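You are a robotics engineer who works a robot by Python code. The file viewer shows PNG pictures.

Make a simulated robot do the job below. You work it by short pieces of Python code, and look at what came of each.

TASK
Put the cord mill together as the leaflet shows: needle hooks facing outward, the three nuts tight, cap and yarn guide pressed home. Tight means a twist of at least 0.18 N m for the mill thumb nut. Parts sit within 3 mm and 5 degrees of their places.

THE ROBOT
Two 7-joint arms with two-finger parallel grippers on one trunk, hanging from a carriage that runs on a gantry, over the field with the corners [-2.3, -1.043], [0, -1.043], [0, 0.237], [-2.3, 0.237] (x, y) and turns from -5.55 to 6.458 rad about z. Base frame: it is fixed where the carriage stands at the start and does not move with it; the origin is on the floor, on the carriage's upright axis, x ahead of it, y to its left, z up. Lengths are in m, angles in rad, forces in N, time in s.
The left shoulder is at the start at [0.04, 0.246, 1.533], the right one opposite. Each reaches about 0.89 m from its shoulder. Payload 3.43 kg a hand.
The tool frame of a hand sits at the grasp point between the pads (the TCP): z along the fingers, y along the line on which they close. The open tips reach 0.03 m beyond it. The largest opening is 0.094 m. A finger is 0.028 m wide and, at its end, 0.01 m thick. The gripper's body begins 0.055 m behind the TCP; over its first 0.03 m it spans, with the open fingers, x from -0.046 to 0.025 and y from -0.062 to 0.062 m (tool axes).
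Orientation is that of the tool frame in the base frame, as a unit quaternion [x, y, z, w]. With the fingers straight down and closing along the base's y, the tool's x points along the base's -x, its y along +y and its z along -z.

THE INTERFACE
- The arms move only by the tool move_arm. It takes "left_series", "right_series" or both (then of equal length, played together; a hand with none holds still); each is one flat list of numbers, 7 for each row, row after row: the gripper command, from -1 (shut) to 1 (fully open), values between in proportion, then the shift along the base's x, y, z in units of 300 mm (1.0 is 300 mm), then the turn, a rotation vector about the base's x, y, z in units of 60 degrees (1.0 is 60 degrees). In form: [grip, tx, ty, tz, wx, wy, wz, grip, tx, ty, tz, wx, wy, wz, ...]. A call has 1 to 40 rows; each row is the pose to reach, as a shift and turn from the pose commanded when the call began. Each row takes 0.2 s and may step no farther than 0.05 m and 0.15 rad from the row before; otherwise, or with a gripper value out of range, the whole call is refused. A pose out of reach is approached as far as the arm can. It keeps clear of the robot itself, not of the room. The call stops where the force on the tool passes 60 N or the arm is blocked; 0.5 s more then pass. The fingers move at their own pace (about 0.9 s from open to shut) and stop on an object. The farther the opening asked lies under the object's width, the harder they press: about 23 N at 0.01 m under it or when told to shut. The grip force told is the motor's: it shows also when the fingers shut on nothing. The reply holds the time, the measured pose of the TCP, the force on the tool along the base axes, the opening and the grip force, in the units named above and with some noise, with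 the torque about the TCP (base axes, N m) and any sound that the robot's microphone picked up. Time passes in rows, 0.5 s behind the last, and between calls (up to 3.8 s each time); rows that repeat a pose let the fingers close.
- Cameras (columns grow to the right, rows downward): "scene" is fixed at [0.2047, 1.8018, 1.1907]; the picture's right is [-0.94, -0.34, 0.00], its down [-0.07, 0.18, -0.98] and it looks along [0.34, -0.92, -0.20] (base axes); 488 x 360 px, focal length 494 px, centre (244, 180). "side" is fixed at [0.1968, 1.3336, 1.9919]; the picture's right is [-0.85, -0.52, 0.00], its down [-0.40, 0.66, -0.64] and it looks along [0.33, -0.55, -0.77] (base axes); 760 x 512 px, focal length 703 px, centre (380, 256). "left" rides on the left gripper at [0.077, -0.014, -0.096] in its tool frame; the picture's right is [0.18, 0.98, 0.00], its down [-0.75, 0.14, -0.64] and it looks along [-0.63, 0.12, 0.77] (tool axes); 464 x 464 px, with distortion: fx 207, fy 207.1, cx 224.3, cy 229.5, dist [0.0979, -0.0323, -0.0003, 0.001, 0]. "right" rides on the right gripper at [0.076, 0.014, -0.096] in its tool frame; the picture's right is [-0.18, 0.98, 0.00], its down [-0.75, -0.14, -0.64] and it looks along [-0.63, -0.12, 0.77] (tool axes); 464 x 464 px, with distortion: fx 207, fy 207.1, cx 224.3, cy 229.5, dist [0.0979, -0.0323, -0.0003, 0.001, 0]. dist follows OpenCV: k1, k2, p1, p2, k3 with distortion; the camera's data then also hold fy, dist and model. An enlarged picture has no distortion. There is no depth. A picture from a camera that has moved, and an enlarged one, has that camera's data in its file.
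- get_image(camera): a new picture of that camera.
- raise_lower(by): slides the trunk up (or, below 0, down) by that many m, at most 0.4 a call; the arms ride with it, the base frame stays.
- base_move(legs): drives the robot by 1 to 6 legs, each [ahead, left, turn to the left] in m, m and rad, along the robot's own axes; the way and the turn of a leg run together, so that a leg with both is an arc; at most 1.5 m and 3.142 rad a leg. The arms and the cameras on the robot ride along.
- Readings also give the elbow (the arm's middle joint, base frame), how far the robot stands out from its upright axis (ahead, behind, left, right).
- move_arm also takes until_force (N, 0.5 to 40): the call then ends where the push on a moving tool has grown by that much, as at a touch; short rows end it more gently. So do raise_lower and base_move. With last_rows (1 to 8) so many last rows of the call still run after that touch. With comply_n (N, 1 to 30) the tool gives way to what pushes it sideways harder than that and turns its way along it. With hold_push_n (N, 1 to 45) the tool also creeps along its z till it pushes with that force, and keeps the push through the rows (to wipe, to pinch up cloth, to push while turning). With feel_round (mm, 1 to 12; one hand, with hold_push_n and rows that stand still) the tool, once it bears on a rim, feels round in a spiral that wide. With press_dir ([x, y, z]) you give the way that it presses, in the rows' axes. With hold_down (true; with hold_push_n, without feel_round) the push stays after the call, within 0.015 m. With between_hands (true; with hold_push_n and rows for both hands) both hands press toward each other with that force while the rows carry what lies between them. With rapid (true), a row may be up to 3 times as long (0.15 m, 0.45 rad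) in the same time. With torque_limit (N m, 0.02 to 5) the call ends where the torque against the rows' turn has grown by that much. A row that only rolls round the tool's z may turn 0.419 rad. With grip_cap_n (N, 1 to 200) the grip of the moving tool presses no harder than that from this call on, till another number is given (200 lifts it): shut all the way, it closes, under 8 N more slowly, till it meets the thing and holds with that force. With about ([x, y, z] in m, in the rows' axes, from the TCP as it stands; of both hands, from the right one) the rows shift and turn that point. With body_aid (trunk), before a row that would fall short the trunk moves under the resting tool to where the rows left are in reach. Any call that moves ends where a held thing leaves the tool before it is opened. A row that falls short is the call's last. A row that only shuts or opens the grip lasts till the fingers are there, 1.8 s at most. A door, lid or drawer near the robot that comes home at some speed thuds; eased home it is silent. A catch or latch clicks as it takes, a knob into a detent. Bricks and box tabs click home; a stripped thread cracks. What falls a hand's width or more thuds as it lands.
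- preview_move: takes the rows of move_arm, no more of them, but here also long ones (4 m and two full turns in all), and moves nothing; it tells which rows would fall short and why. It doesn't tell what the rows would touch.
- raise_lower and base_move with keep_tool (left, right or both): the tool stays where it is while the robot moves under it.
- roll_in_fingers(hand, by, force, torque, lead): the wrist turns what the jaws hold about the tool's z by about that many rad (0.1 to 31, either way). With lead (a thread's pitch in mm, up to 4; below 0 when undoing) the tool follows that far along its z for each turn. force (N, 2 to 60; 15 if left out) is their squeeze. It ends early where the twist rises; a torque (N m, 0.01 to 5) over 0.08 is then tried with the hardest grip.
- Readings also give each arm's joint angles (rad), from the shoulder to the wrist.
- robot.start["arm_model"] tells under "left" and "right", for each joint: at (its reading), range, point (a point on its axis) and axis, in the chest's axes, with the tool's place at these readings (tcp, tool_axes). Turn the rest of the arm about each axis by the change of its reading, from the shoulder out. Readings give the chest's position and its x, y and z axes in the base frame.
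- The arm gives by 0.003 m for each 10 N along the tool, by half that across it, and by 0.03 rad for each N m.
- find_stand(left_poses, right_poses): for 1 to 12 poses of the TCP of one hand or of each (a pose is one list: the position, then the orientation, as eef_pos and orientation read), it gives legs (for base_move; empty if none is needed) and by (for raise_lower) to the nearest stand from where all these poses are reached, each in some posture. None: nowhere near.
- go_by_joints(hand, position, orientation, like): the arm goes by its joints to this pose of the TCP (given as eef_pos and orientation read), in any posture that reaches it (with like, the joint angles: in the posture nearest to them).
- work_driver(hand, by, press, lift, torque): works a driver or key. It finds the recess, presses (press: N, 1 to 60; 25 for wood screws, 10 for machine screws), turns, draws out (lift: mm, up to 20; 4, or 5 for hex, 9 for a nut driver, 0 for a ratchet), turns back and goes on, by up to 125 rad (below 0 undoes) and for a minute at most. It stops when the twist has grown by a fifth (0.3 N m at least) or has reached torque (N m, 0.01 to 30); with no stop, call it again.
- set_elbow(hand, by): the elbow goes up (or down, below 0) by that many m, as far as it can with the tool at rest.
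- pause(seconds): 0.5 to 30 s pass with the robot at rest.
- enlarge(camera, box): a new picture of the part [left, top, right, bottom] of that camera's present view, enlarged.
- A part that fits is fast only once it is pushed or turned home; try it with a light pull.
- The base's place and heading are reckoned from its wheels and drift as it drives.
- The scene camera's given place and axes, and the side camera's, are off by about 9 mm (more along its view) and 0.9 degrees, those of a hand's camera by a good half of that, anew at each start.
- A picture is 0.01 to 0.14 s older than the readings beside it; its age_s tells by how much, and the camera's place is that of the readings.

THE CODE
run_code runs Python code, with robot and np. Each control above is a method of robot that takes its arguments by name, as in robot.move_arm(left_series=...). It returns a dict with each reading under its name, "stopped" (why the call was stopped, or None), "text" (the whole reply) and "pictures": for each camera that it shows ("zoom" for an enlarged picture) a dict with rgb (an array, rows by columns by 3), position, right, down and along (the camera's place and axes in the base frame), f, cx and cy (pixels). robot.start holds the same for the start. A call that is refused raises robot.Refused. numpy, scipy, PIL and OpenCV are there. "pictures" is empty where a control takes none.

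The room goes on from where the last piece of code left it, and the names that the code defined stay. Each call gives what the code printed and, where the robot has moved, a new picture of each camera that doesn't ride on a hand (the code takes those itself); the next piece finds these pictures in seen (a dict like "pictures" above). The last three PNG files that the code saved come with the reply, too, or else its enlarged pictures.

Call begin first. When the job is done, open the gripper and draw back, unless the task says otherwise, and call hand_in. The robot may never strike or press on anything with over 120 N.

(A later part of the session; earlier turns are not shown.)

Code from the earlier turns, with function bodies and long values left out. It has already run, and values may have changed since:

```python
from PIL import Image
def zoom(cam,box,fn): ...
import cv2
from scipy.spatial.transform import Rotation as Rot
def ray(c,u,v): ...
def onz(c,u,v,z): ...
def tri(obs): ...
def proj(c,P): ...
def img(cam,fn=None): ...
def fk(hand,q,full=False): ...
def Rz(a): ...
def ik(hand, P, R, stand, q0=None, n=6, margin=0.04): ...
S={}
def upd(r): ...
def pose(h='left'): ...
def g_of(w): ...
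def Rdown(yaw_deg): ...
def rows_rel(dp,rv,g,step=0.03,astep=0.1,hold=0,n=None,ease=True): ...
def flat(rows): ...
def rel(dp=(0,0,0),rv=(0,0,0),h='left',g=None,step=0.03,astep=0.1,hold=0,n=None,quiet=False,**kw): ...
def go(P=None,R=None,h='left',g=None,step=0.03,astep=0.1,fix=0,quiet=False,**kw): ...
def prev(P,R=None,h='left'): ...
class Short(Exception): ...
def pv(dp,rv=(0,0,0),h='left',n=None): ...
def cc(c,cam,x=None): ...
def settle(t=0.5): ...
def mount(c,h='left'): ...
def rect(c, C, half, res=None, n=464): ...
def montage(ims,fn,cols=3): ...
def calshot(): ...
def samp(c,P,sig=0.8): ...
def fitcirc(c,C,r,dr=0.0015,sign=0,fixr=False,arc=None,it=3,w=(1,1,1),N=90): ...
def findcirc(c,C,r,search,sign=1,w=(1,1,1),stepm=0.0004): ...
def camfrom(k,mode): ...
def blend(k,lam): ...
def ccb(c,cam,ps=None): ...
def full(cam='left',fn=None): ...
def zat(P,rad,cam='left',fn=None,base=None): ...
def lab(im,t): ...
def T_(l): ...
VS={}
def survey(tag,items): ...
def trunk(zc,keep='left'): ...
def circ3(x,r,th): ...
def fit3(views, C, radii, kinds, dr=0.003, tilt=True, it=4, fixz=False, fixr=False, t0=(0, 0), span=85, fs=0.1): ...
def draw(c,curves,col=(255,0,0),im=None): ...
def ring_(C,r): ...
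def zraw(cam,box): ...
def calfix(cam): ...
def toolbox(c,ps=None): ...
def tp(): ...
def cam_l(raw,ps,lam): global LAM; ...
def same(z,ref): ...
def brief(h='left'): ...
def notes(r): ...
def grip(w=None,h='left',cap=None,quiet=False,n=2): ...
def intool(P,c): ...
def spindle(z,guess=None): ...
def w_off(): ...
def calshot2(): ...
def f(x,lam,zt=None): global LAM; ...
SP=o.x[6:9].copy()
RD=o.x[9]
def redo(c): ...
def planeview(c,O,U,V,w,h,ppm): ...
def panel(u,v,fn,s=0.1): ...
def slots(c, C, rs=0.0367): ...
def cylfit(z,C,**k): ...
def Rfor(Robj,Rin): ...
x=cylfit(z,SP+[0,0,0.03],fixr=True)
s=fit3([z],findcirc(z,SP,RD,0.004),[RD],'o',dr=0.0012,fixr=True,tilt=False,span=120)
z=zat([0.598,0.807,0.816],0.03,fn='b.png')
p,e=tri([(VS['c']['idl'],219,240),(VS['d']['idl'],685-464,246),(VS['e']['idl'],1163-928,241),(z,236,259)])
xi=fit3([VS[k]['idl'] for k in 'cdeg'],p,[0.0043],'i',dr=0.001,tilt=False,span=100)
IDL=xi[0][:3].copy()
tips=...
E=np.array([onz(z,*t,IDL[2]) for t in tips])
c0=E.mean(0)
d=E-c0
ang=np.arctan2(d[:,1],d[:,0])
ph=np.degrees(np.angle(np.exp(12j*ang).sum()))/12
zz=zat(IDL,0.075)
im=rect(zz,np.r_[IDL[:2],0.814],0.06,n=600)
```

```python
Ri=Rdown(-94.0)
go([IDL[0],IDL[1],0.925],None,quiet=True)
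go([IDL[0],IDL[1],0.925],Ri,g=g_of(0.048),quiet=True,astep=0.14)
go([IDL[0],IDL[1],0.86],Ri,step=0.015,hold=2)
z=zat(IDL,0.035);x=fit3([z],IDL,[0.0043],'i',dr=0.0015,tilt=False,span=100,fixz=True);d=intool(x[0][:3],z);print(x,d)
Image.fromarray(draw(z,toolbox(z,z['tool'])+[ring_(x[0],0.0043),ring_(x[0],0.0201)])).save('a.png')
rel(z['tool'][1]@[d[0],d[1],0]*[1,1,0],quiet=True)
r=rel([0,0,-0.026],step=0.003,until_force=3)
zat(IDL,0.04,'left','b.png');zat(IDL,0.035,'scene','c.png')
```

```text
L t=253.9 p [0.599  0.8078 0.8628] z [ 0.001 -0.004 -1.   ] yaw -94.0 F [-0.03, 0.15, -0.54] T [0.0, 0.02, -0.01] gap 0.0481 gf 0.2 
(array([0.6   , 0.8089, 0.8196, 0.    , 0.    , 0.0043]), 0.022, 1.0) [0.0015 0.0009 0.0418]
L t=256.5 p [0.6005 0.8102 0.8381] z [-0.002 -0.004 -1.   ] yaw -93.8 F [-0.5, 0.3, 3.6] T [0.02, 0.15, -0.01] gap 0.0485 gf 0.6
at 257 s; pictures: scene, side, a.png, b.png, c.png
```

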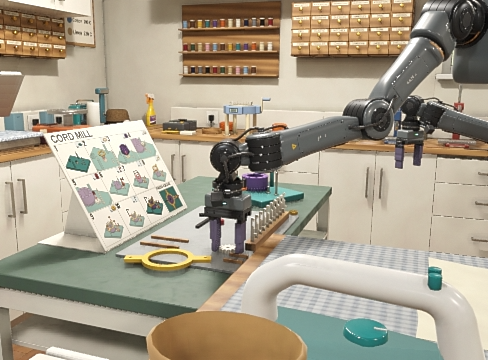

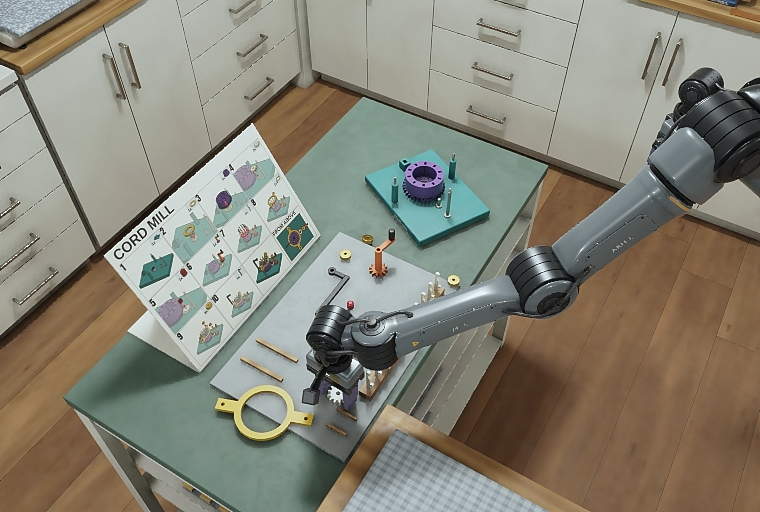

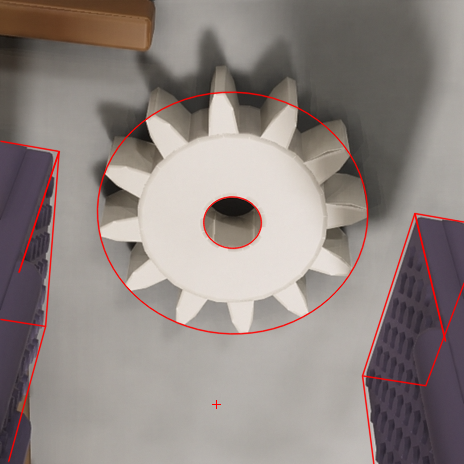

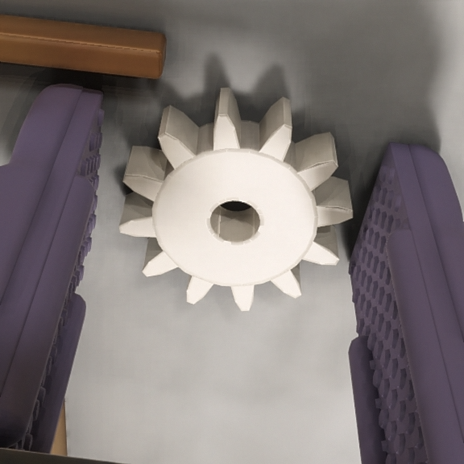

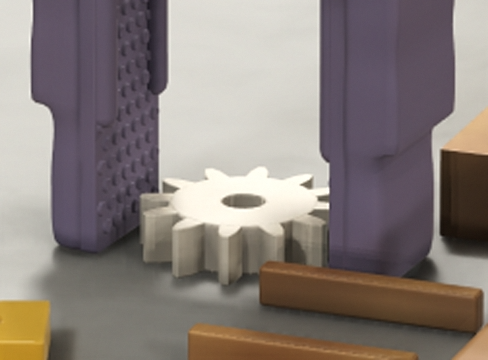

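```python
rel([0,-0.0008,0.002],hold=2)
grip(0.025,cap=200)
rel([0,0,0.012],step=0.004,hold=1)
p,R=pose();z=zat(p+R@[0,0,0.02],0.028)
x=fit3([z],p+R@[0,0,0.0205],[0.0043],'i',dr=0.0015,tilt=False,span=100,fixz=True);print(x,intool(x[0][:3],z))
Image.fromarray(cv2.resize(z['rgb'],None,fx=2,fy=2,interpolation=cv2.INTER_CUBIC)).save('a.png');zat(p+R@[0,0,0.02],0.03,'scene','c.png')
```

```text
L t=257.2 p [0.6005 0.8101 0.838 ] z [-0.001 -0.001 -1.   ] yaw -93.8 F [-0.86, 0.18, 2.42] T [0.03, 0.06, 0.04] gap 0.0485 gf 0.9 
L t=258.2 p [0.6007 0.8092 0.8378] z [-0.001 -0.001 -1.   ] yaw -93.8 F [-0.3, -0.02, 1.19] T [0.01, -0.02, -0.01] gap 0.0385 gf 23.2 
L t=259.2 p [0.6014 0.808  0.8494] z [-0.001 -0.001 -1.   ] yaw -93.8 F [-0.1, 0.6, 0.0] T [0.0, -0.02, 0.06] gap 0.0385 gf 23.0 
(array([0.6006, 0.8073, 0.8289, 0.    , 0.    , 0.0043]), 0.022, 1.0) [-0.0007 -0.0001  0.0205]
at 259 s; pictures: scene, side, a.png, c.png
```

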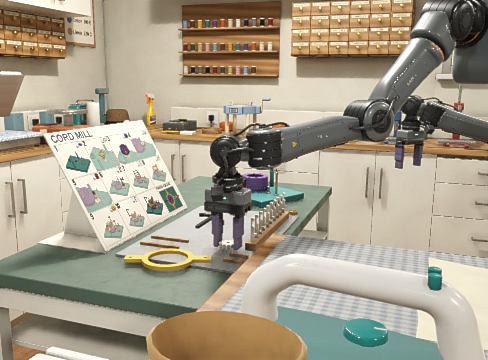

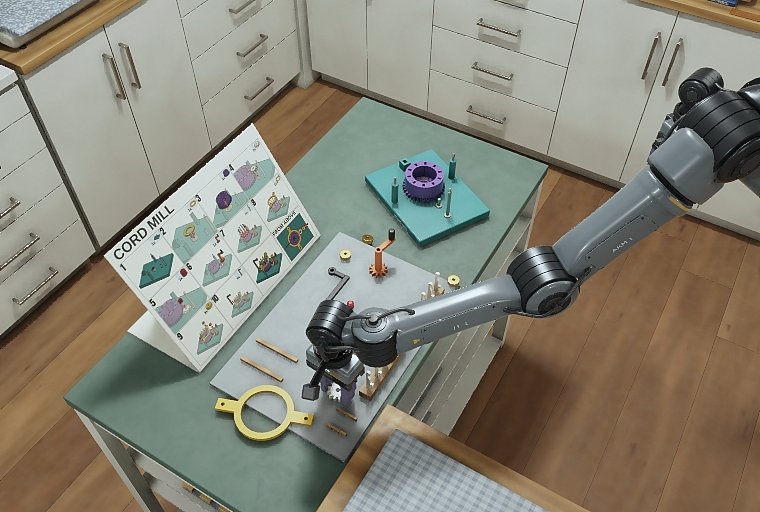

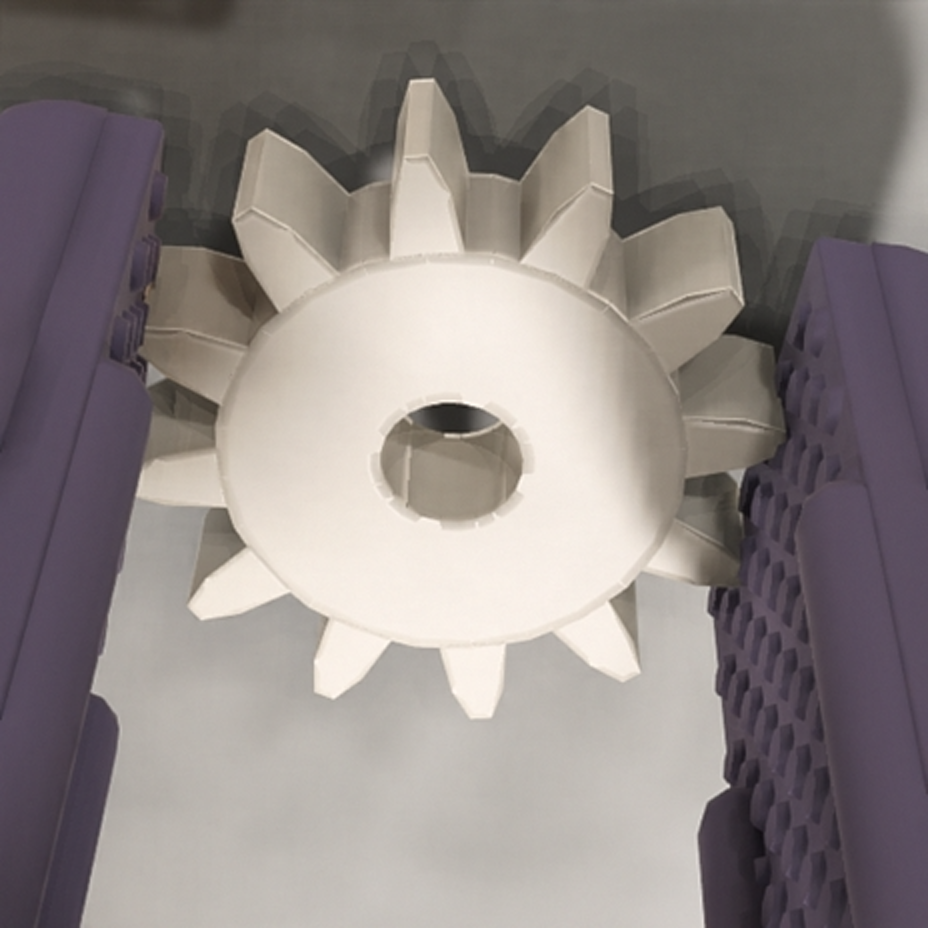

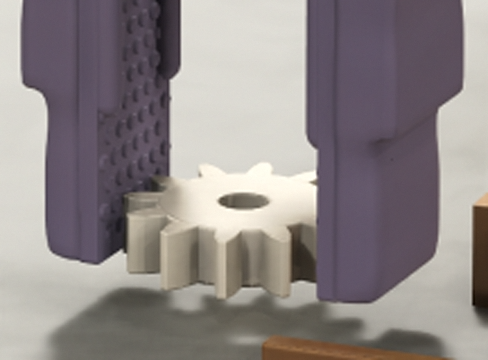

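```python
tips=np.array([(418,157),(601,188),(738,297),(632,677),(481,717),(324,694),(194,612),(241,213)])/2
E=np.array([intool(onz(z,*t,x[0][2]),z) for t in tips]);it_=intool(x[0][:3],z);d=E-it_
print(np.hypot(d[:,0],d[:,1]),np.degrees(np.angle(np.exp(12j*np.arctan2(d[:,1],d[:,0])).sum()))/12)
UA=np.array([np.cos(np.radians(151.1)),np.sin(np.radians(151.1)),0]);UP=np.array([np.cos(np.radians(61.1)),np.sin(np.radians(61.1)),0])
PIN=SP+0.066*UA+[0,0,0.005];SHAFT=SP+0.102*UA+[0,0,0.066]
rel([0,0,0.04],quiet=True);upd(robot.raise_lower(by=0.085))
go([0.63,0.55,0.975],Rdown(-60),quiet=True);trunk(1.45)
Ri=Rdown(-28.9)
go([PIN[0],PIN[1],0.965],Ri,quiet=True)
go([PIN[0],PIN[1],0.925],Ri,step=0.015,hold=2);print(S['left_joint angles'])
z=zat(PIN,0.03);Image.fromarray(draw(z,[ring_(PIN,0.004),ring_(PIN-[0,0,0.019],0.008)])).save('a.png');full('left','b.png')
```

```text
[0.0203 0.0203 0.0203 0.0202 0.0201 0.0201 0.0202 0.0204] 14.846466675964466
L t=268.5 p [0.6637 0.2799 0.9256] z [ 0.002  0.001 -1.   ] yaw -29.0 F [0.44, -0.38, -0.3] T [-0.02, 0.01, 0.0] gap 0.0385 gf 23.2 
[0.344, 0.112, 0.293, 1.216, 0.079, -1.576, -0.302]
at 269 s; pictures: scene, side, a.png, b.png
```

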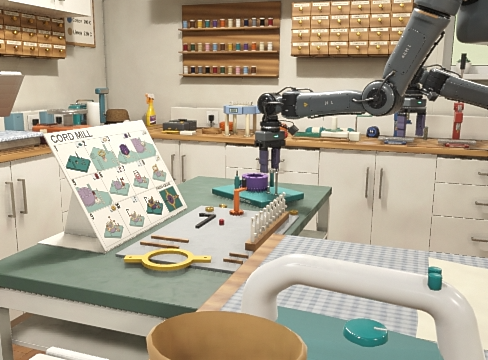

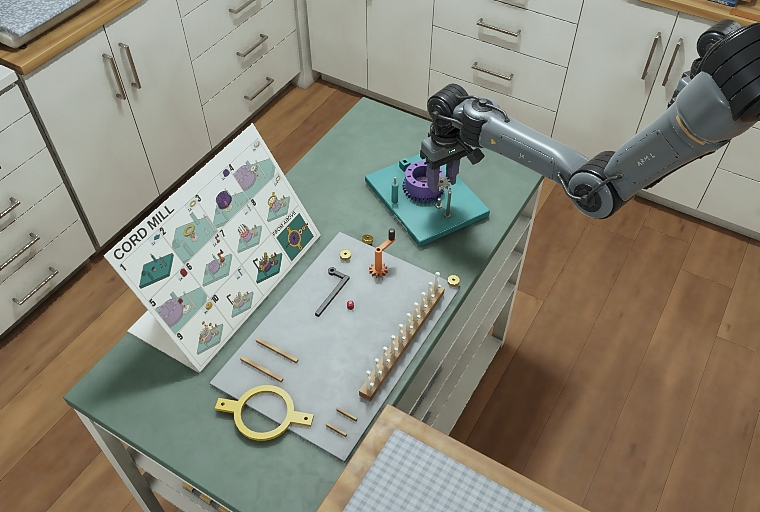

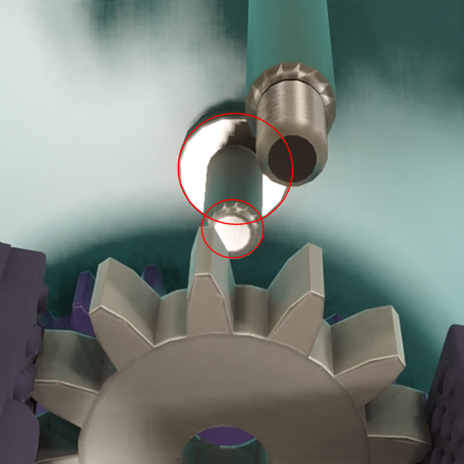

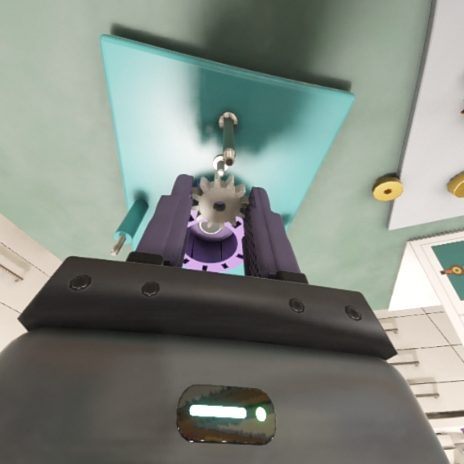

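```python
def to(P,pt,R=None,**kw):
    # bring tool point pt to world point P using the blended pose
    p,Rr=full()['tool'];return rel(np.array(P)-(p+Rr@pt),**kw)
ib=it_+[0,0,0.010]
to(PIN+[0,0,0.035]+UA*0.001,ib,step=0.01,quiet=True)
to(PIN+[0,0,0.002],ib,step=0.004,until_force=3)
settle()
def views(P,r,curves,tag=''):
    z=zat(P,r);z2=zat(P,r,'side');z3=zat(P,r,'scene')
    for c,fn in ((z,'a.png'),(z2,'b.png'),(z3,'c.png')): Image.fromarray(draw(c,curves(z))).save(fn)
    return z,z2,z3
def cv(z):
    p,R=z['tool'];g=p+R@it_;print('gear-pin',g-PIN)
    return [ring_(g,0.0043),ring_(PIN,0.0028),ring_(PIN-[0,0,0.019],0.008)]
z,z2,z3=views(PIN,0.025,cv)
```

```text
L t=271.3 p [0.667  0.2759 0.8817] z [ 0.002  0.001 -1.   ] yaw -29.0 F [-0.9, 0.7, 0.2] T [0.0, 0.04, 0.01] gap 0.0385 gf 23.1 
gear-pin [ 0.0016 -0.0027  0.0134]
gear-pin [ 0.0016 -0.0027  0.0134]
gear-pin [ 0.0016 -0.0027  0.0134]
at 272 s; pictures: scene, side, a.png, b.png, c.png
```

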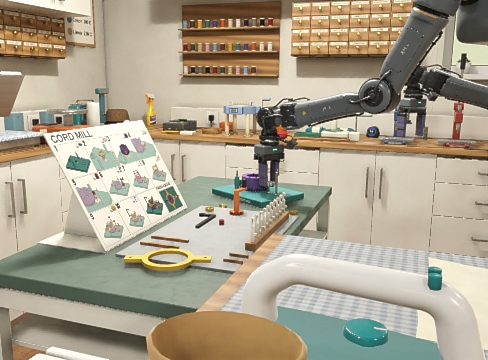

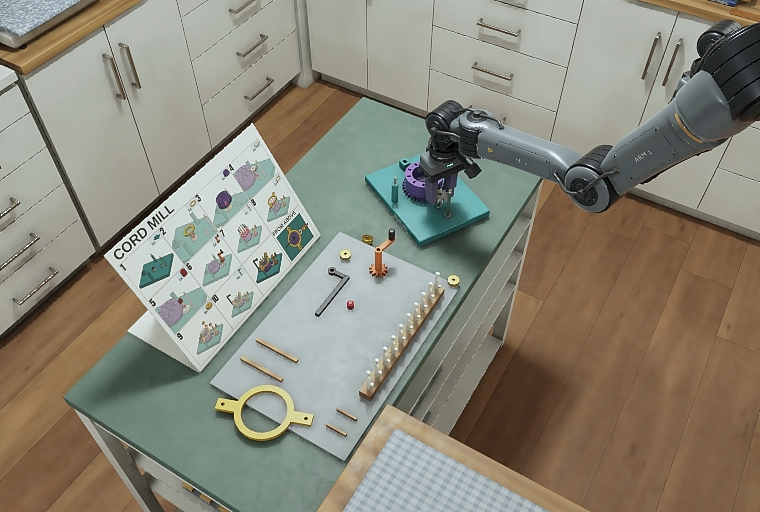

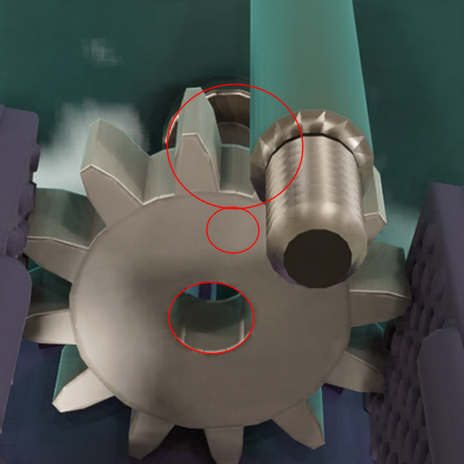

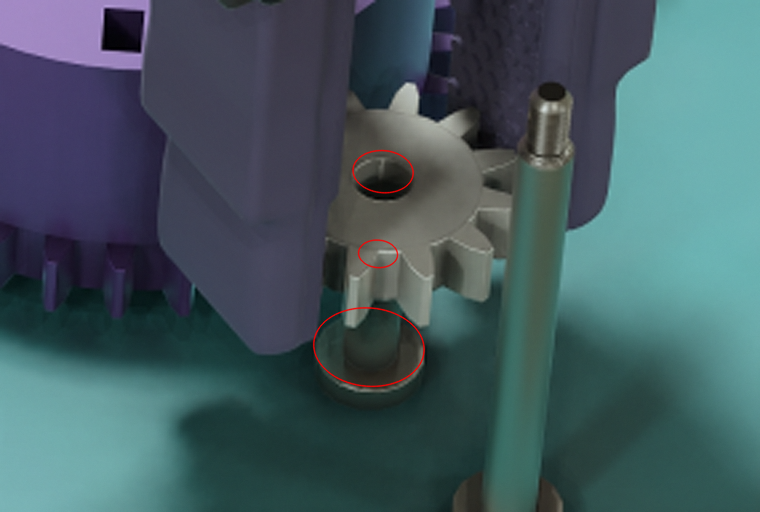

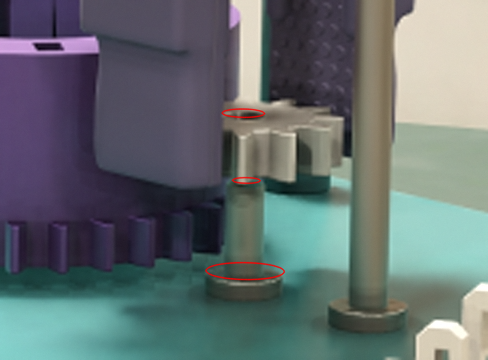

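```python
def servo(P,pt,tol=0.0005,it=5,axes=(1,1,1),R=None,quiet=False,gain=0.85):
    for i in range(it+1):
        p,Rr=full()['tool'];e=(np.array(P)-(p+Rr@pt))*np.array(axes)
        rv=np.zeros(3) if R is None else Rot.from_matrix(R@Rr.T).as_rotvec()
        if (np.linalg.norm(e[:2])<tol and abs(e[2])<max(2*tol,0.001) and np.linalg.norm(rv)<0.006) or i==it: break
        if np.linalg.norm(rv)<0.004: rv=np.zeros(3)
        big=np.linalg.norm(e)>0.004
        dp=e+(Rr@pt-Rot.from_rotvec(rv).as_matrix()@Rr@pt)
        r=rel(dp*(1 if big else gain),rv,step=0.01 if big else 0.002,hold=3 if big else 1,quiet=True)
        if r['stopped']: break
    if not quiet: print('servo',i,(e*1e3).round(1),(rv*1e3).round(1))
    return e
servo(PIN+[0,0,0.002],ib,tol=0.0004)
z,z2,z3=views(PIN,0.025,cv);brief()
```

```text
servo 2 [0.3 0.2 0.8] [0. 0. 0.]
gear-pin [-0.0004 -0.0002  0.0112]
gear-pin [-0.0004 -0.0002  0.0112]
gear-pin [-0.0004 -0.0002  0.0112]
L t=273.2 p [0.6644 0.279  0.8788] z [ 0.002  0.001 -1.   ] yaw -29.0 F [0.4, 0.4, -0.8] T [0.01, 0.01, -0.02] gap 0.0385 gf 23.4
at 273 s; pictures: scene, side, a.png, b.png, c.png
```

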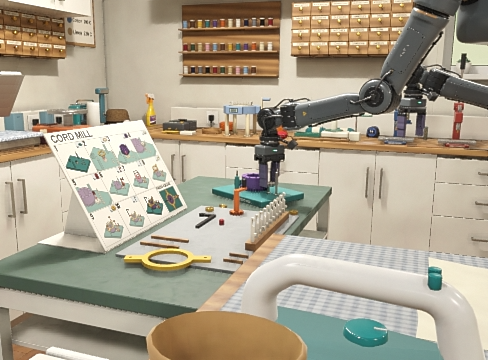

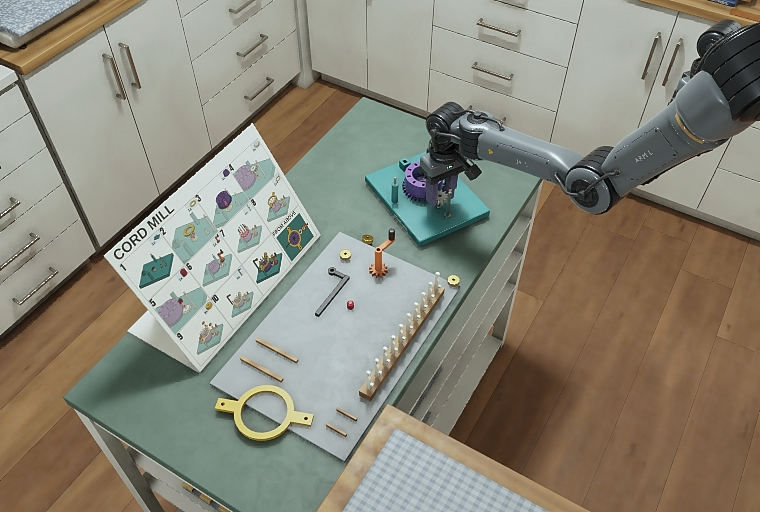

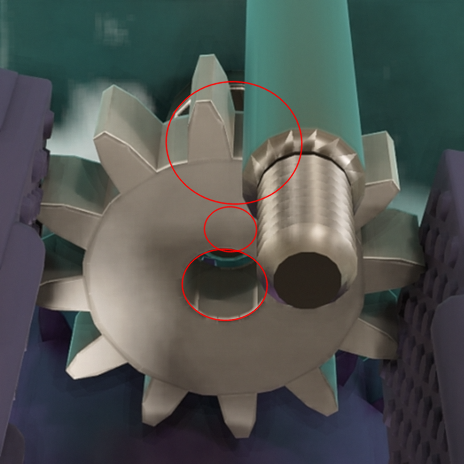

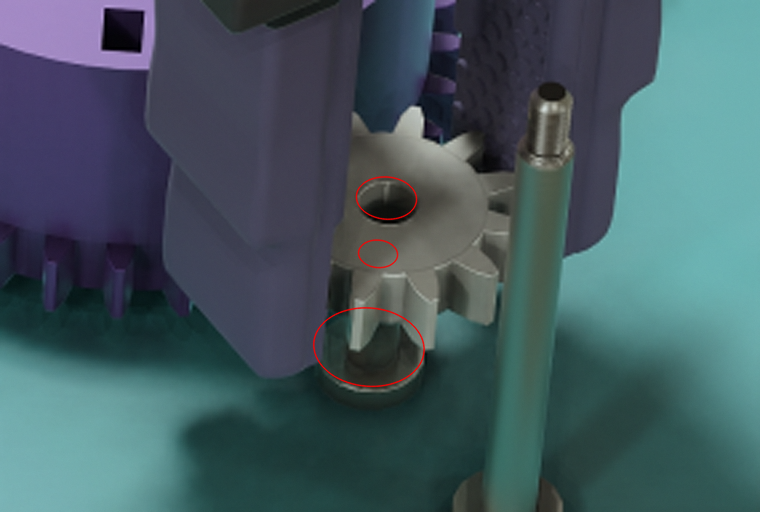

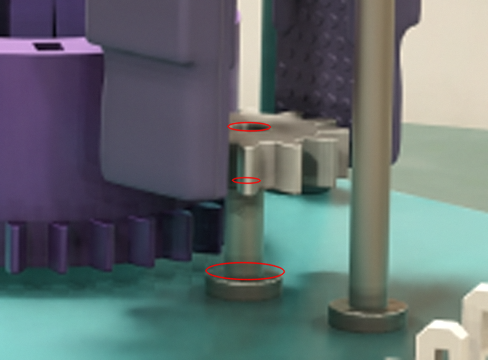

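```python
r=rel([0.0003,0.0002,-0.023],step=0.0015,until_force=5)
z,z2,z3=views(PIN-[0,0,0.008],0.03,cv);brief()
```

```text
>> stopped in row 16 (left hand): the force on the tool changed by as much as was asked
L t=277.1 p [0.6645 0.2792 0.8589] z [ 0.002  0.001 -1.   ] yaw -29.0 F [-0.4, -1.7, 0.6] T [0.01, -0.04, 0.01] gap 0.0385 gf 23.1 STOP
gear-pin [-0.0001  0.     -0.0091]
gear-pin [-0.0001  0.     -0.0091]
gear-pin [-0.0001  0.     -0.0091]
L t=277.1 p [0.6645 0.2792 0.8589] z [ 0.002  0.001 -1.   ] yaw -29.0 F [-0.4, -1.7, 0.6] T [0.01, -0.04, 0.01] gap 0.0385 gf 23.1 STOP
at 277 s; pictures: scene, side, a.png, b.png, c.png
```

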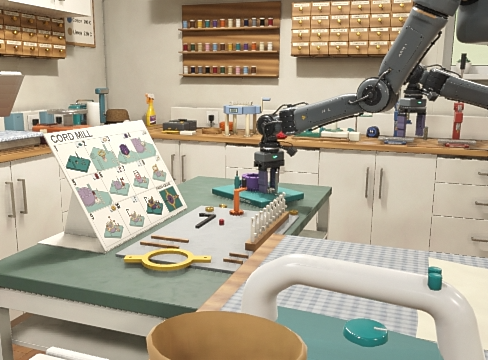

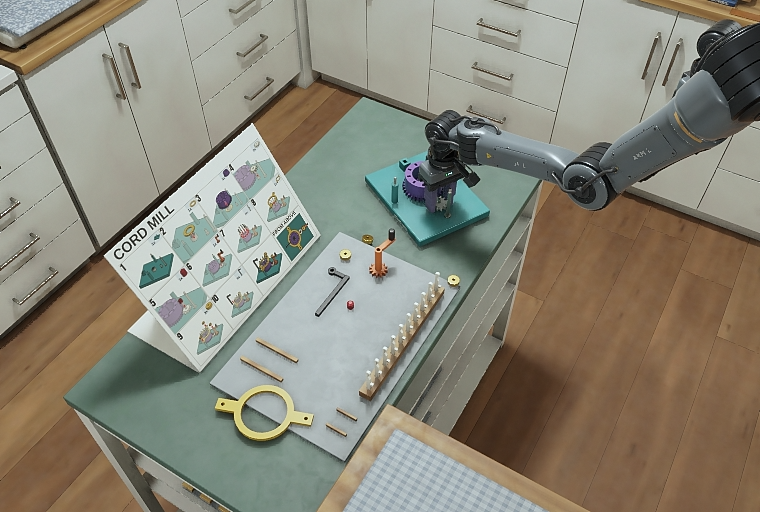

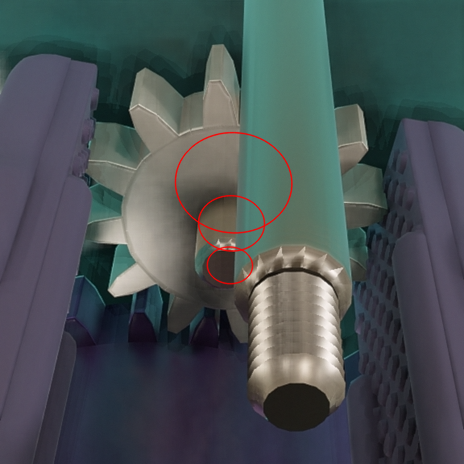

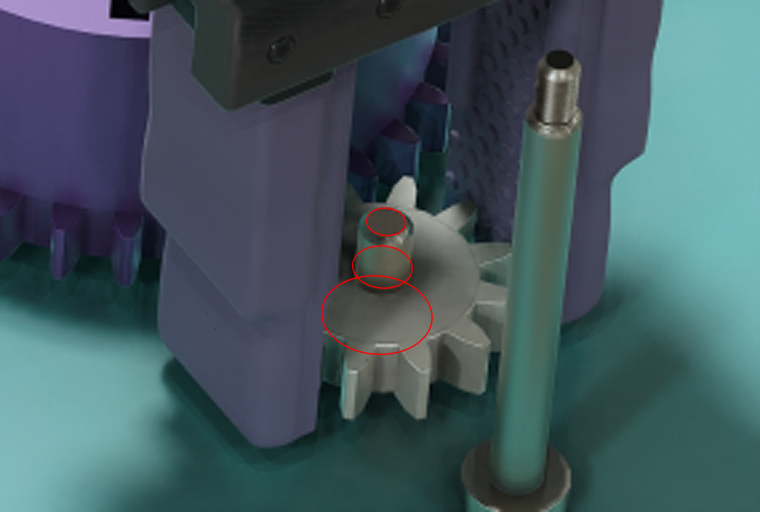

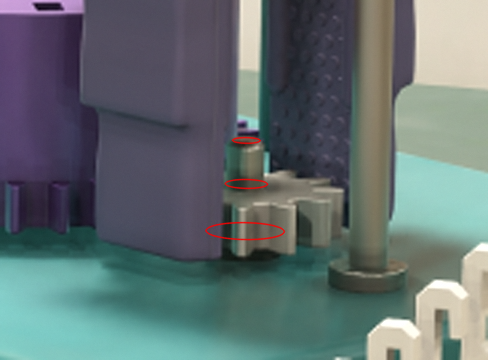

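```python
grip(0.046)
rel([0,0,0.06],step=0.012,until_force=4)
go([PIN[0],PIN[1],0.955],Rdown(10),hold=2)
z=zat(PIN-[0,0,0.008],0.04,fn='a.png')
CAP=tri([(VS['a']['cap'],1186-928,753-464),(VS['b']['cap'],1152-928,281)]);print(CAP);CAP=CAP[0]
go([0.68,0.42,0.97],Rdown(0),g=g_of(0.03),quiet=True)
go([CAP[0],CAP[1],0.96],Rdown(0),quiet=True);trunk(1.38)
go([CAP[0],CAP[1],0.88],Rdown(0),hold=2)
z=zat(CAP-[0,0,0.005],0.015,fn='b.png');VS['h']={'cap':z};zat(CAP-[0,0,0.005],0.02,'scene','c.png')
```

```text
L t=278.1 p [0.6643 0.2796 0.8574] z [ 0.002  0.001 -1.   ] yaw -29.0 F [-0.05, -0.05, 0.02] T [0.02, 0.0, -0.01] gap 0.0454 gf 0.1 
L t=280.8 p [0.6655 0.28   0.9179] z [ 0.002  0.001 -1.   ] yaw -29.0 F [0.2, 1.0, -0.2] T [0.0, -0.02, 0.02] gap 0.0454 gf 0.0 
L t=282.7 p [0.6648 0.2775 0.9559] z [ 0.001 -0.006 -1.   ] yaw 10.1 F [-0.3, 0.18, 0.37] T [0.0, 0.01, 0.0] gap 0.0454 gf 0.0 
(array([0.6934, 0.6196, 0.8213]), [2.2263609646383215e-05, 2.226360964644353e-05])
   >> left hand out of reach, approached as far as the arm can: row 1
L t=287.6 p [0.693  0.6194 0.9618] z [ 0.002 -0.004 -1.   ] yaw 0.1 F [-0.5, 0.2, 0.5] T [0.01, 0.0, 0.02] gap 0.0296 gf 0.1 
Traceback (most recent call last):
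  File "code60", line 7, in <module>
    go([CAP[0],CAP[1],0.96],Rdown(0),quiet=True);trunk(1.38)
                                                 ~~~~~^^^^^^
  File "code24", line 4, in trunk
    r=upd(robot.raise_lower(by=float(d),keep_tool=keep) if keep else robot.raise_lower(by=float(d)));notes(r)
                                                                                                     ~~~~~^^^
  File "code32", line 11, in notes
    if bad: brief(); raise Short()
                     ^^^^^^^^^^^^^
Short
at 288 s; pictures: scene, side, a.png
```

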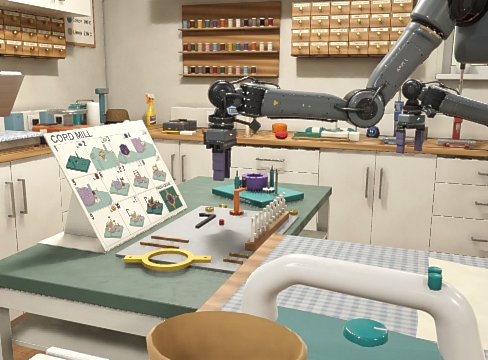

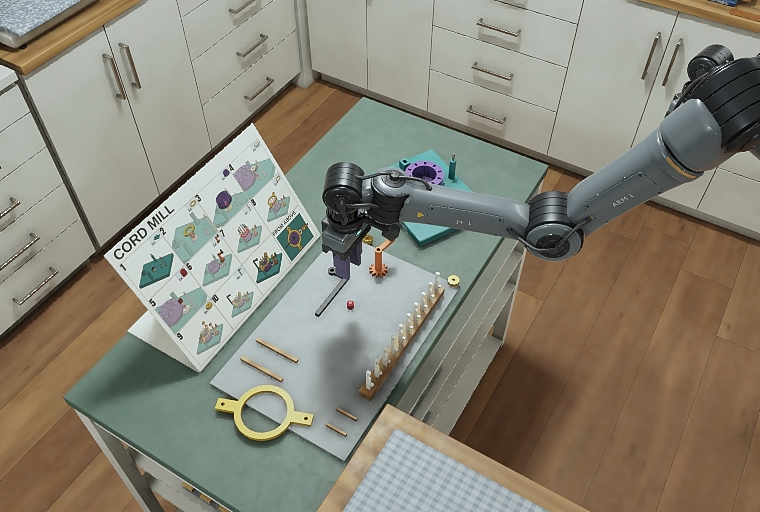

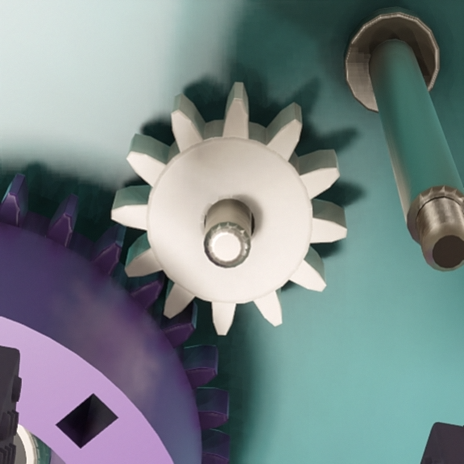

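```python
print(S['chest position'])
upd(robot.raise_lower(by=-0.04))
go([CAP[0],CAP[1],0.88],Rdown(0),hold=2);print(S['left_joint angles'],S['chest position'])
z=zat(CAP-[0,0,0.005],0.015,fn='b.png');VS['h']={'cap':z};zat(CAP-[0,0,0.005],0.02,'scene','c.png')
```

```text
[-0.0003, 0.2347, 1.3956]
L t=289.7 p [0.6919 0.6196 0.8795] z [-0.006  0.006 -1.   ] yaw -0.0 F [0.17, -0.25, -0.16] T [0.01, 0.01, 0.01] gap 0.0296 gf 0.1 
[0.319, 0.429, 0.88, 1.103, 0.063, -1.635, -0.419] [-0.001, 0.234, 1.3556]
at 290 s; pictures: scene, side, b.png, c.png
```

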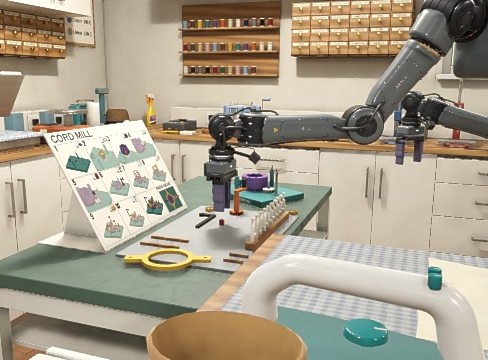

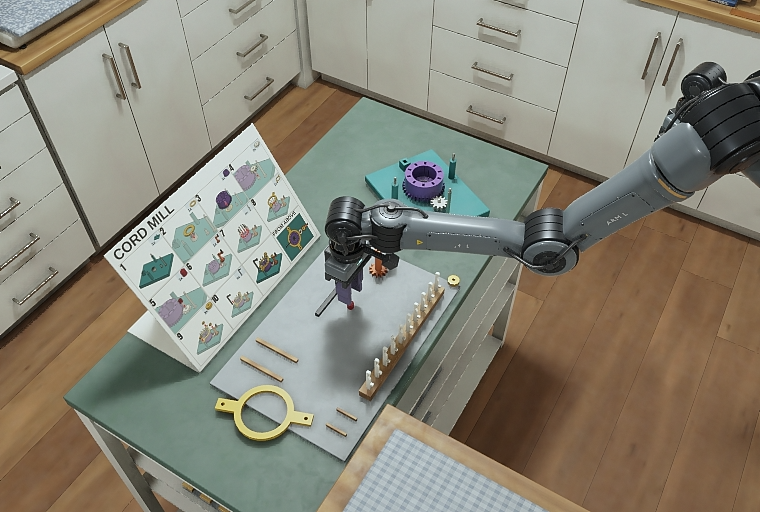

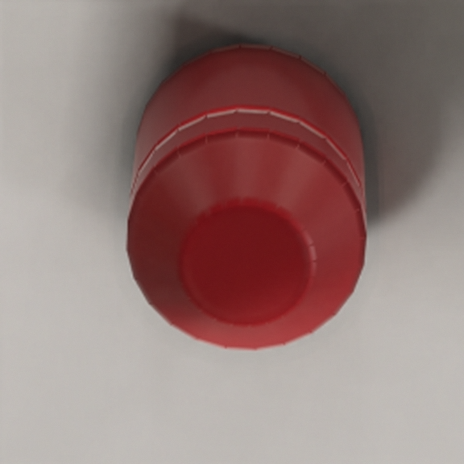

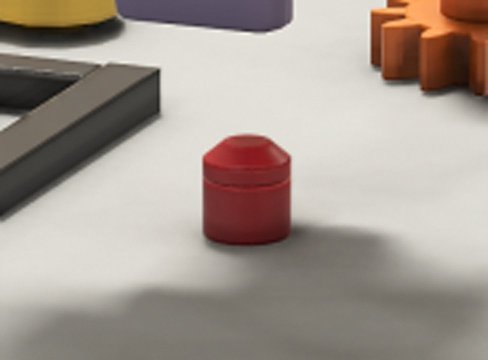

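```python
MAT=0.808
def capfit(z,C,**k): return fit3([z],C,[0.007],'o',dr=0.002,tilt=False,span=95,fixz=True,**k)
x=capfit(z,np.r_[CAP[:2],0.820]);print(x)
xx=fit3([z,VS['a']['cap'],VS['b']['cap']],x[0][:3],[0.007],'o',dr=0.002,tilt=False,span=95);print(xx)
CAP=xx[0][:3].copy()
servo(np.r_[CAP[:2],0.858],np.zeros(3),R=Rdown(0))
z=zat(CAP,0.02);x=capfit(z,CAP);d=intool(x[0][:3],z);print(x,d)
rel(np.r_[(z['tool'][1]@[d[0],d[1],0])[:2],0.8402-z['tool'][0][2]],step=0.003,until_force=3,hold=1)
grip(0.018,quiet=True);grip(0.0)
zc_=full()['tool'][0][2];print(zc_)
rel([0,0,0.012],step=0.004,hold=1)
p,R=pose();z=zat(p+R@[0,0,0.024],0.018)
x=capfit(z,full()['tool'][0]+R@[0,0,zc_-CAP[2]]);cp_=intool(x[0][:3],z);print(x,cp_)
Image.fromarray(draw(z,[ring_(x[0],x[0][5])])).save('a.png');zat(p+R@[0,0,0.024],0.02,'side','b.png');zat(p+R@[0,0,0.024],0.02,'scene','c.png')
```

```text
(array([0.6922, 0.6205, 0.82  , 0.    , 0.    , 0.0075]), 0.025, 1.0)
(array([0.6934, 0.6196, 0.8188, 0.    , 0.    , 0.0075]), 0.086, 0.93)
servo 5 [ 1.1  0.7 -0.4] [3.5 0.6 2.5]
(array([0.6922, 0.6197, 0.8188, 0.    , 0.    , 0.0075]), 0.024, 1.0) [0.     0.0009 0.0395]
L t=295.5 p [0.6925 0.6205 0.8395] z [-0.    -0.002 -1.   ] yaw -0.1 F [0.3, 0.2, -0.3] T [0.0, 0.0, 0.02] gap 0.0296 gf 0.0 
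L t=297.5 p [0.6925 0.6205 0.8396] z [ 0.002 -0.002 -1.   ] yaw -0.1 F [0.0, -0.19, -0.12] T [0.0, 0.0, 0.02] gap 0.014 gf 23.2 
0.8392765555215604
L t=298.5 p [0.6925 0.6208 0.8509] z [-0.    -0.002 -1.   ] yaw -0.1 F [0.5, -0.2, 0.3] T [0.01, 0.02, 0.02] gap 0.014 gf 23.0 
(array([0.6928, 0.6207, 0.8306, 0.    , 0.    , 0.0075]), 0.051, 0.86) [-0.0013 -0.0001  0.0204]
at 299 s; pictures: scene, side, a.png, b.png, c.png
```

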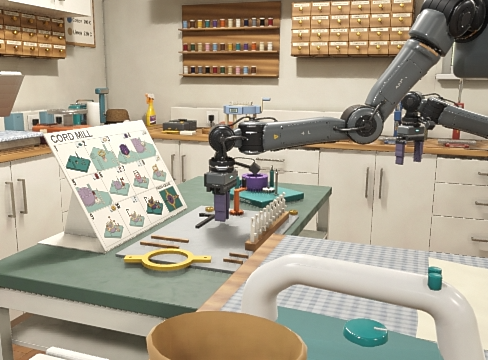

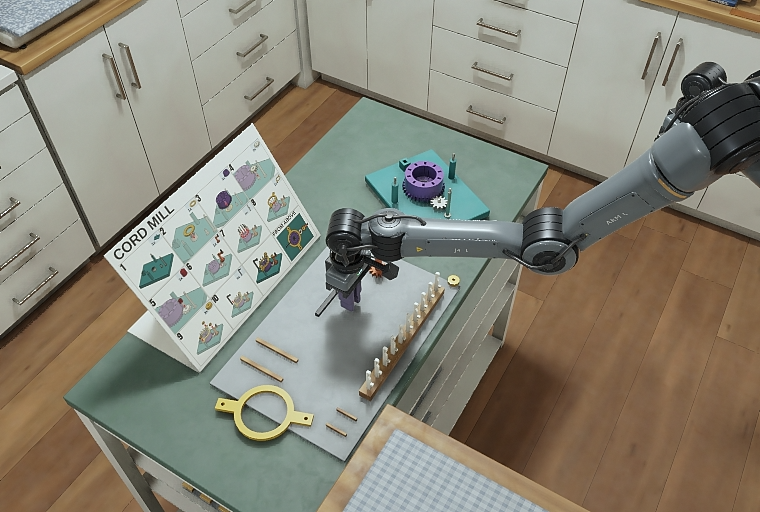

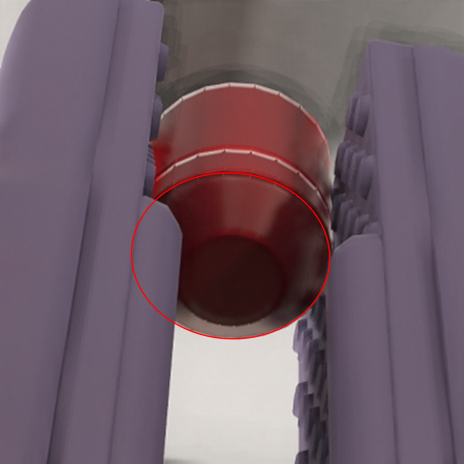

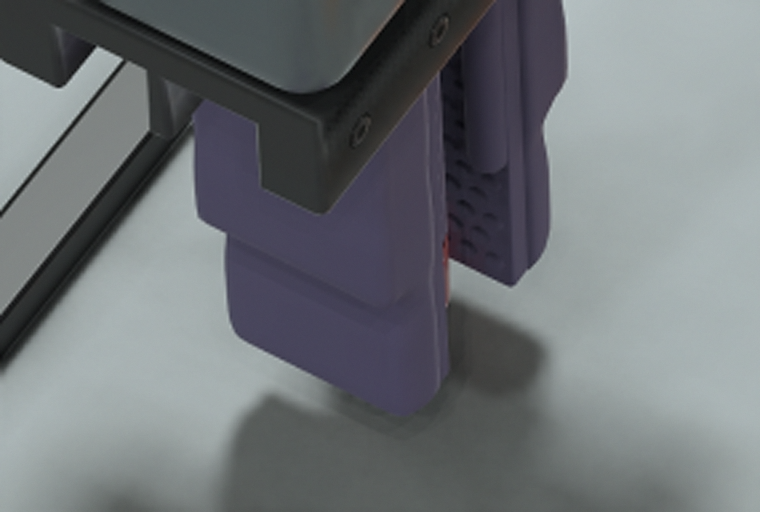

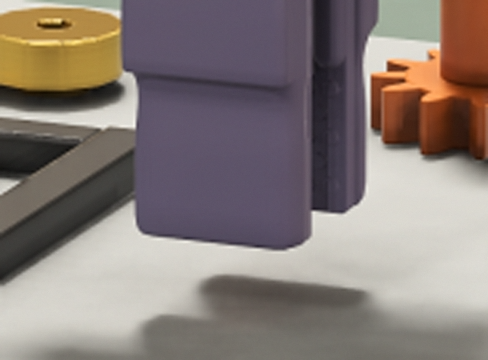

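```python
p,R=z['tool'];x=fit3([z],p+R@[-0.001,0,0.0313],[0.0075],'i',dr=0.0015,tilt=False,fixz=True,span=55,fixr=True);print(x,intool(x[0][:3],z))
cb=np.array([-0.001,0,0.0313])
rel([0,0,0.03],quiet=True);upd(robot.raise_lower(by=0.09))
Ri=Rdown(-18)
go([PIN[0],PIN[1],0.965],Ri,quiet=True)
go([PIN[0],PIN[1],0.925],Ri,step=0.015,hold=2)
servo(PIN+[0,0,0.025],cb,R=Ri)
z=zat(PIN,0.022);Image.fromarray(draw(z,[ring_(PIN,0.0028),ring_(PIN-[0,0,0.009],0.0142)])).save('a.png')
```

```text
(array([0.6914, 0.6206, 0.8197, 0.    , 0.    , 0.0075]), 0.069, 1.0) [ 0.     -0.0002  0.0313]
L t=304.7 p [0.6663 0.2806 0.9228] z [-0.001 -0.008 -1.   ] yaw -18.1 F [0.03, -0.27, -0.13] T [-0.04, 0.01, 0.03] gap 0.014 gf 22.6 
servo 5 [-0.1 -0.6 -0.8] [ 1.4 -1.4  0.7]
at 308 s; pictures: scene, side, a.png
```

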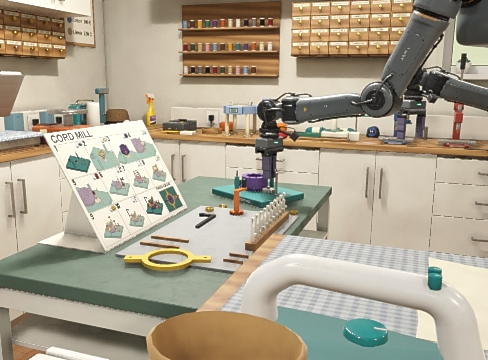

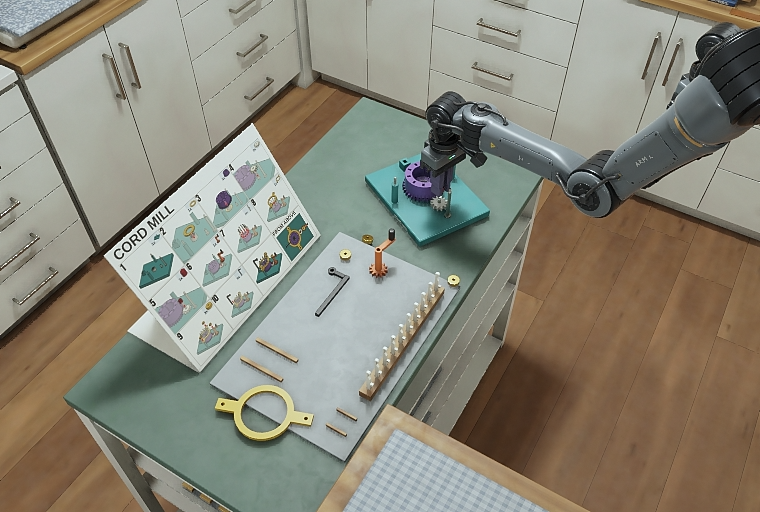

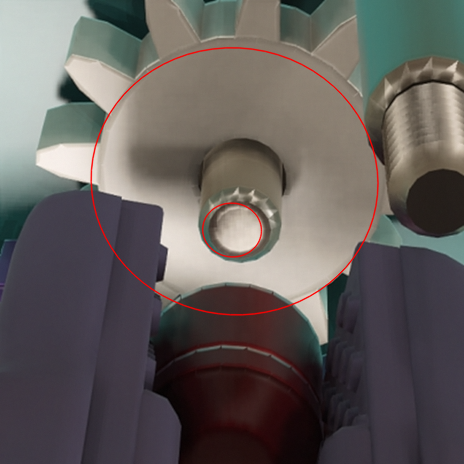

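```python
def hub(z,C,r=0.0143,fixr=True,span=60): return fit3([z],C,[r],'i',dr=0.0015,tilt=False,fixz=True,span=span,fixr=fixr)
pt=fit3([z],onz(z,238,228,PIN[2]),[0.0026],'a',dr=0.0005,tilt=False,fixz=True);print(pt)
hb=hub(z,np.r_[pt[0][:2],PIN[2]-0.009],fixr=False,span=100);print(hb);RH=hb[0][5];hoff=(pt[0]-hb[0])[:2];print(hoff)
cb=np.array([-0.0002,-0.0001,0.0313])
def cap_err():
    z=zat(PIN-[0,0,0.004],0.022);h=hub(z,PIN-[0,0,0.009],RH);p,R=z['tool'];e=np.r_[h[0][:2]+hoff,PIN[2]]-(p+R@cb)
    Image.fromarray(draw(z,[ring_(h[0],RH)])).save('a.png');print(h[1:],(e*1e3).round(2));return e
servo(PIN+[0,0,0.0025],cb,it=1)
for i in range(5):
    e=cap_err()
    if np.linalg.norm(e[:2])<0.0004: break
    rel([e[0]*0.8,e[1]*0.8,(e[2]+0.002)*0.5],hold=1,quiet=True)
zat(PIN,0.02,'scene','b.png')
```

```text
(array([0.6654, 0.2796, 0.8472, 0.    , 0.    , 0.0024]), 0.037, 0.77)
(array([0.6646, 0.2798, 0.8382, 0.    , 0.    , 0.0143]), 0.061, 0.87)
[ 0.0007 -0.0002]
servo 1 [-0.6 -0.8  0.4] [0. 0. 0.]
(0.025, 0.93) [-0.08 -1.07 -2.14]
(0.026, 0.98) [ 0.96 -0.03 -1.1 ]
(0.025, 0.98) [-1.31  0.98 -1.3 ]
(0.043, 0.89) [ 0.19 -0.85 -1.29]
(0.025, 0.96) [-1.06  1.18 -1.3 ]
at 312 s; pictures: scene, side, a.png, b.png
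```

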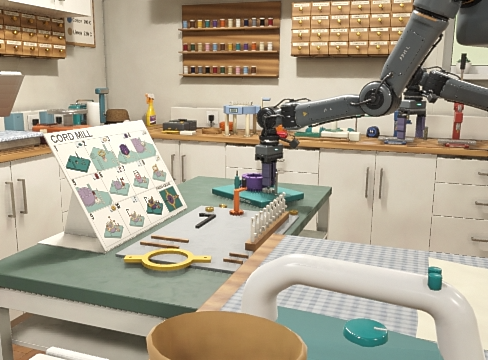

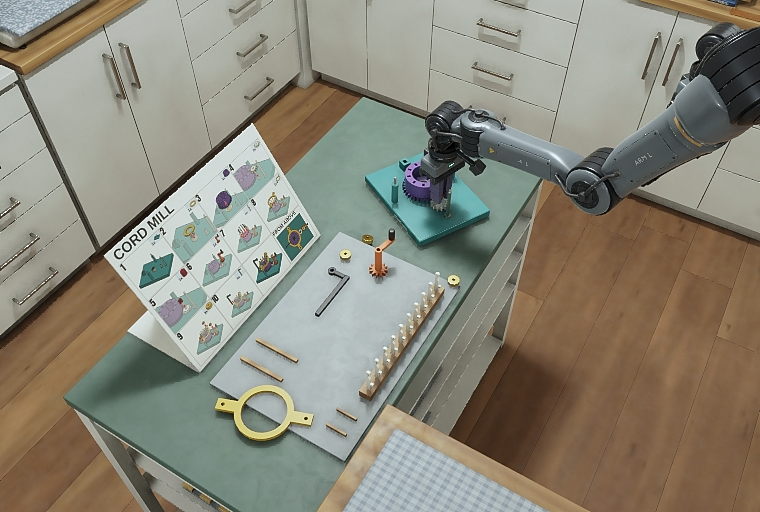

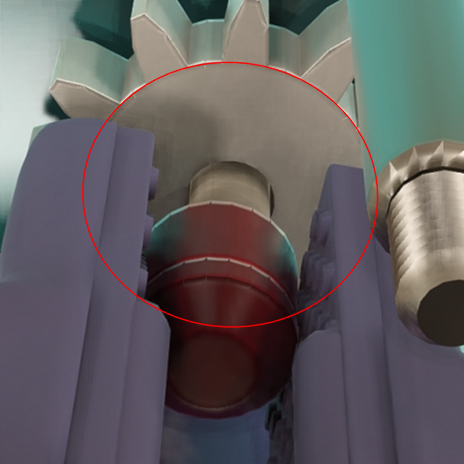

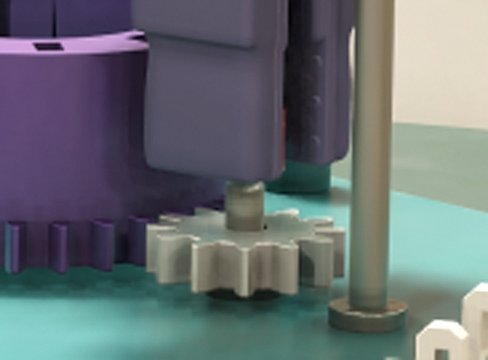

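```python
for i in range(2):
    e=cap_err();settle(0.5)
for i in range(8):
    e=cap_err()
    if np.linalg.norm(e[:2])<0.0004: break
    rel([e[0]*0.35,e[1]*0.35,0],hold=1,quiet=True)
brief()
```

```text
(0.047, 0.96) [ 0.22  0.07 -2.29]
(0.029, 0.93) [ 0.49  0.01 -2.27]
(0.043, 0.96) [ 0.41  0.07 -2.38]
(0.046, 0.9) [-0.26 -0.22 -2.92]
L t=313.9 p [0.6662 0.2792 0.8813] z [-0.    -0.002 -1.   ] yaw -18.1 F [-0.1, -0.6, -0.3] T [-0.01, 0.0, -0.03] gap 0.014 gf 23.2
at 314 s; pictures: scene, side, a.png
```

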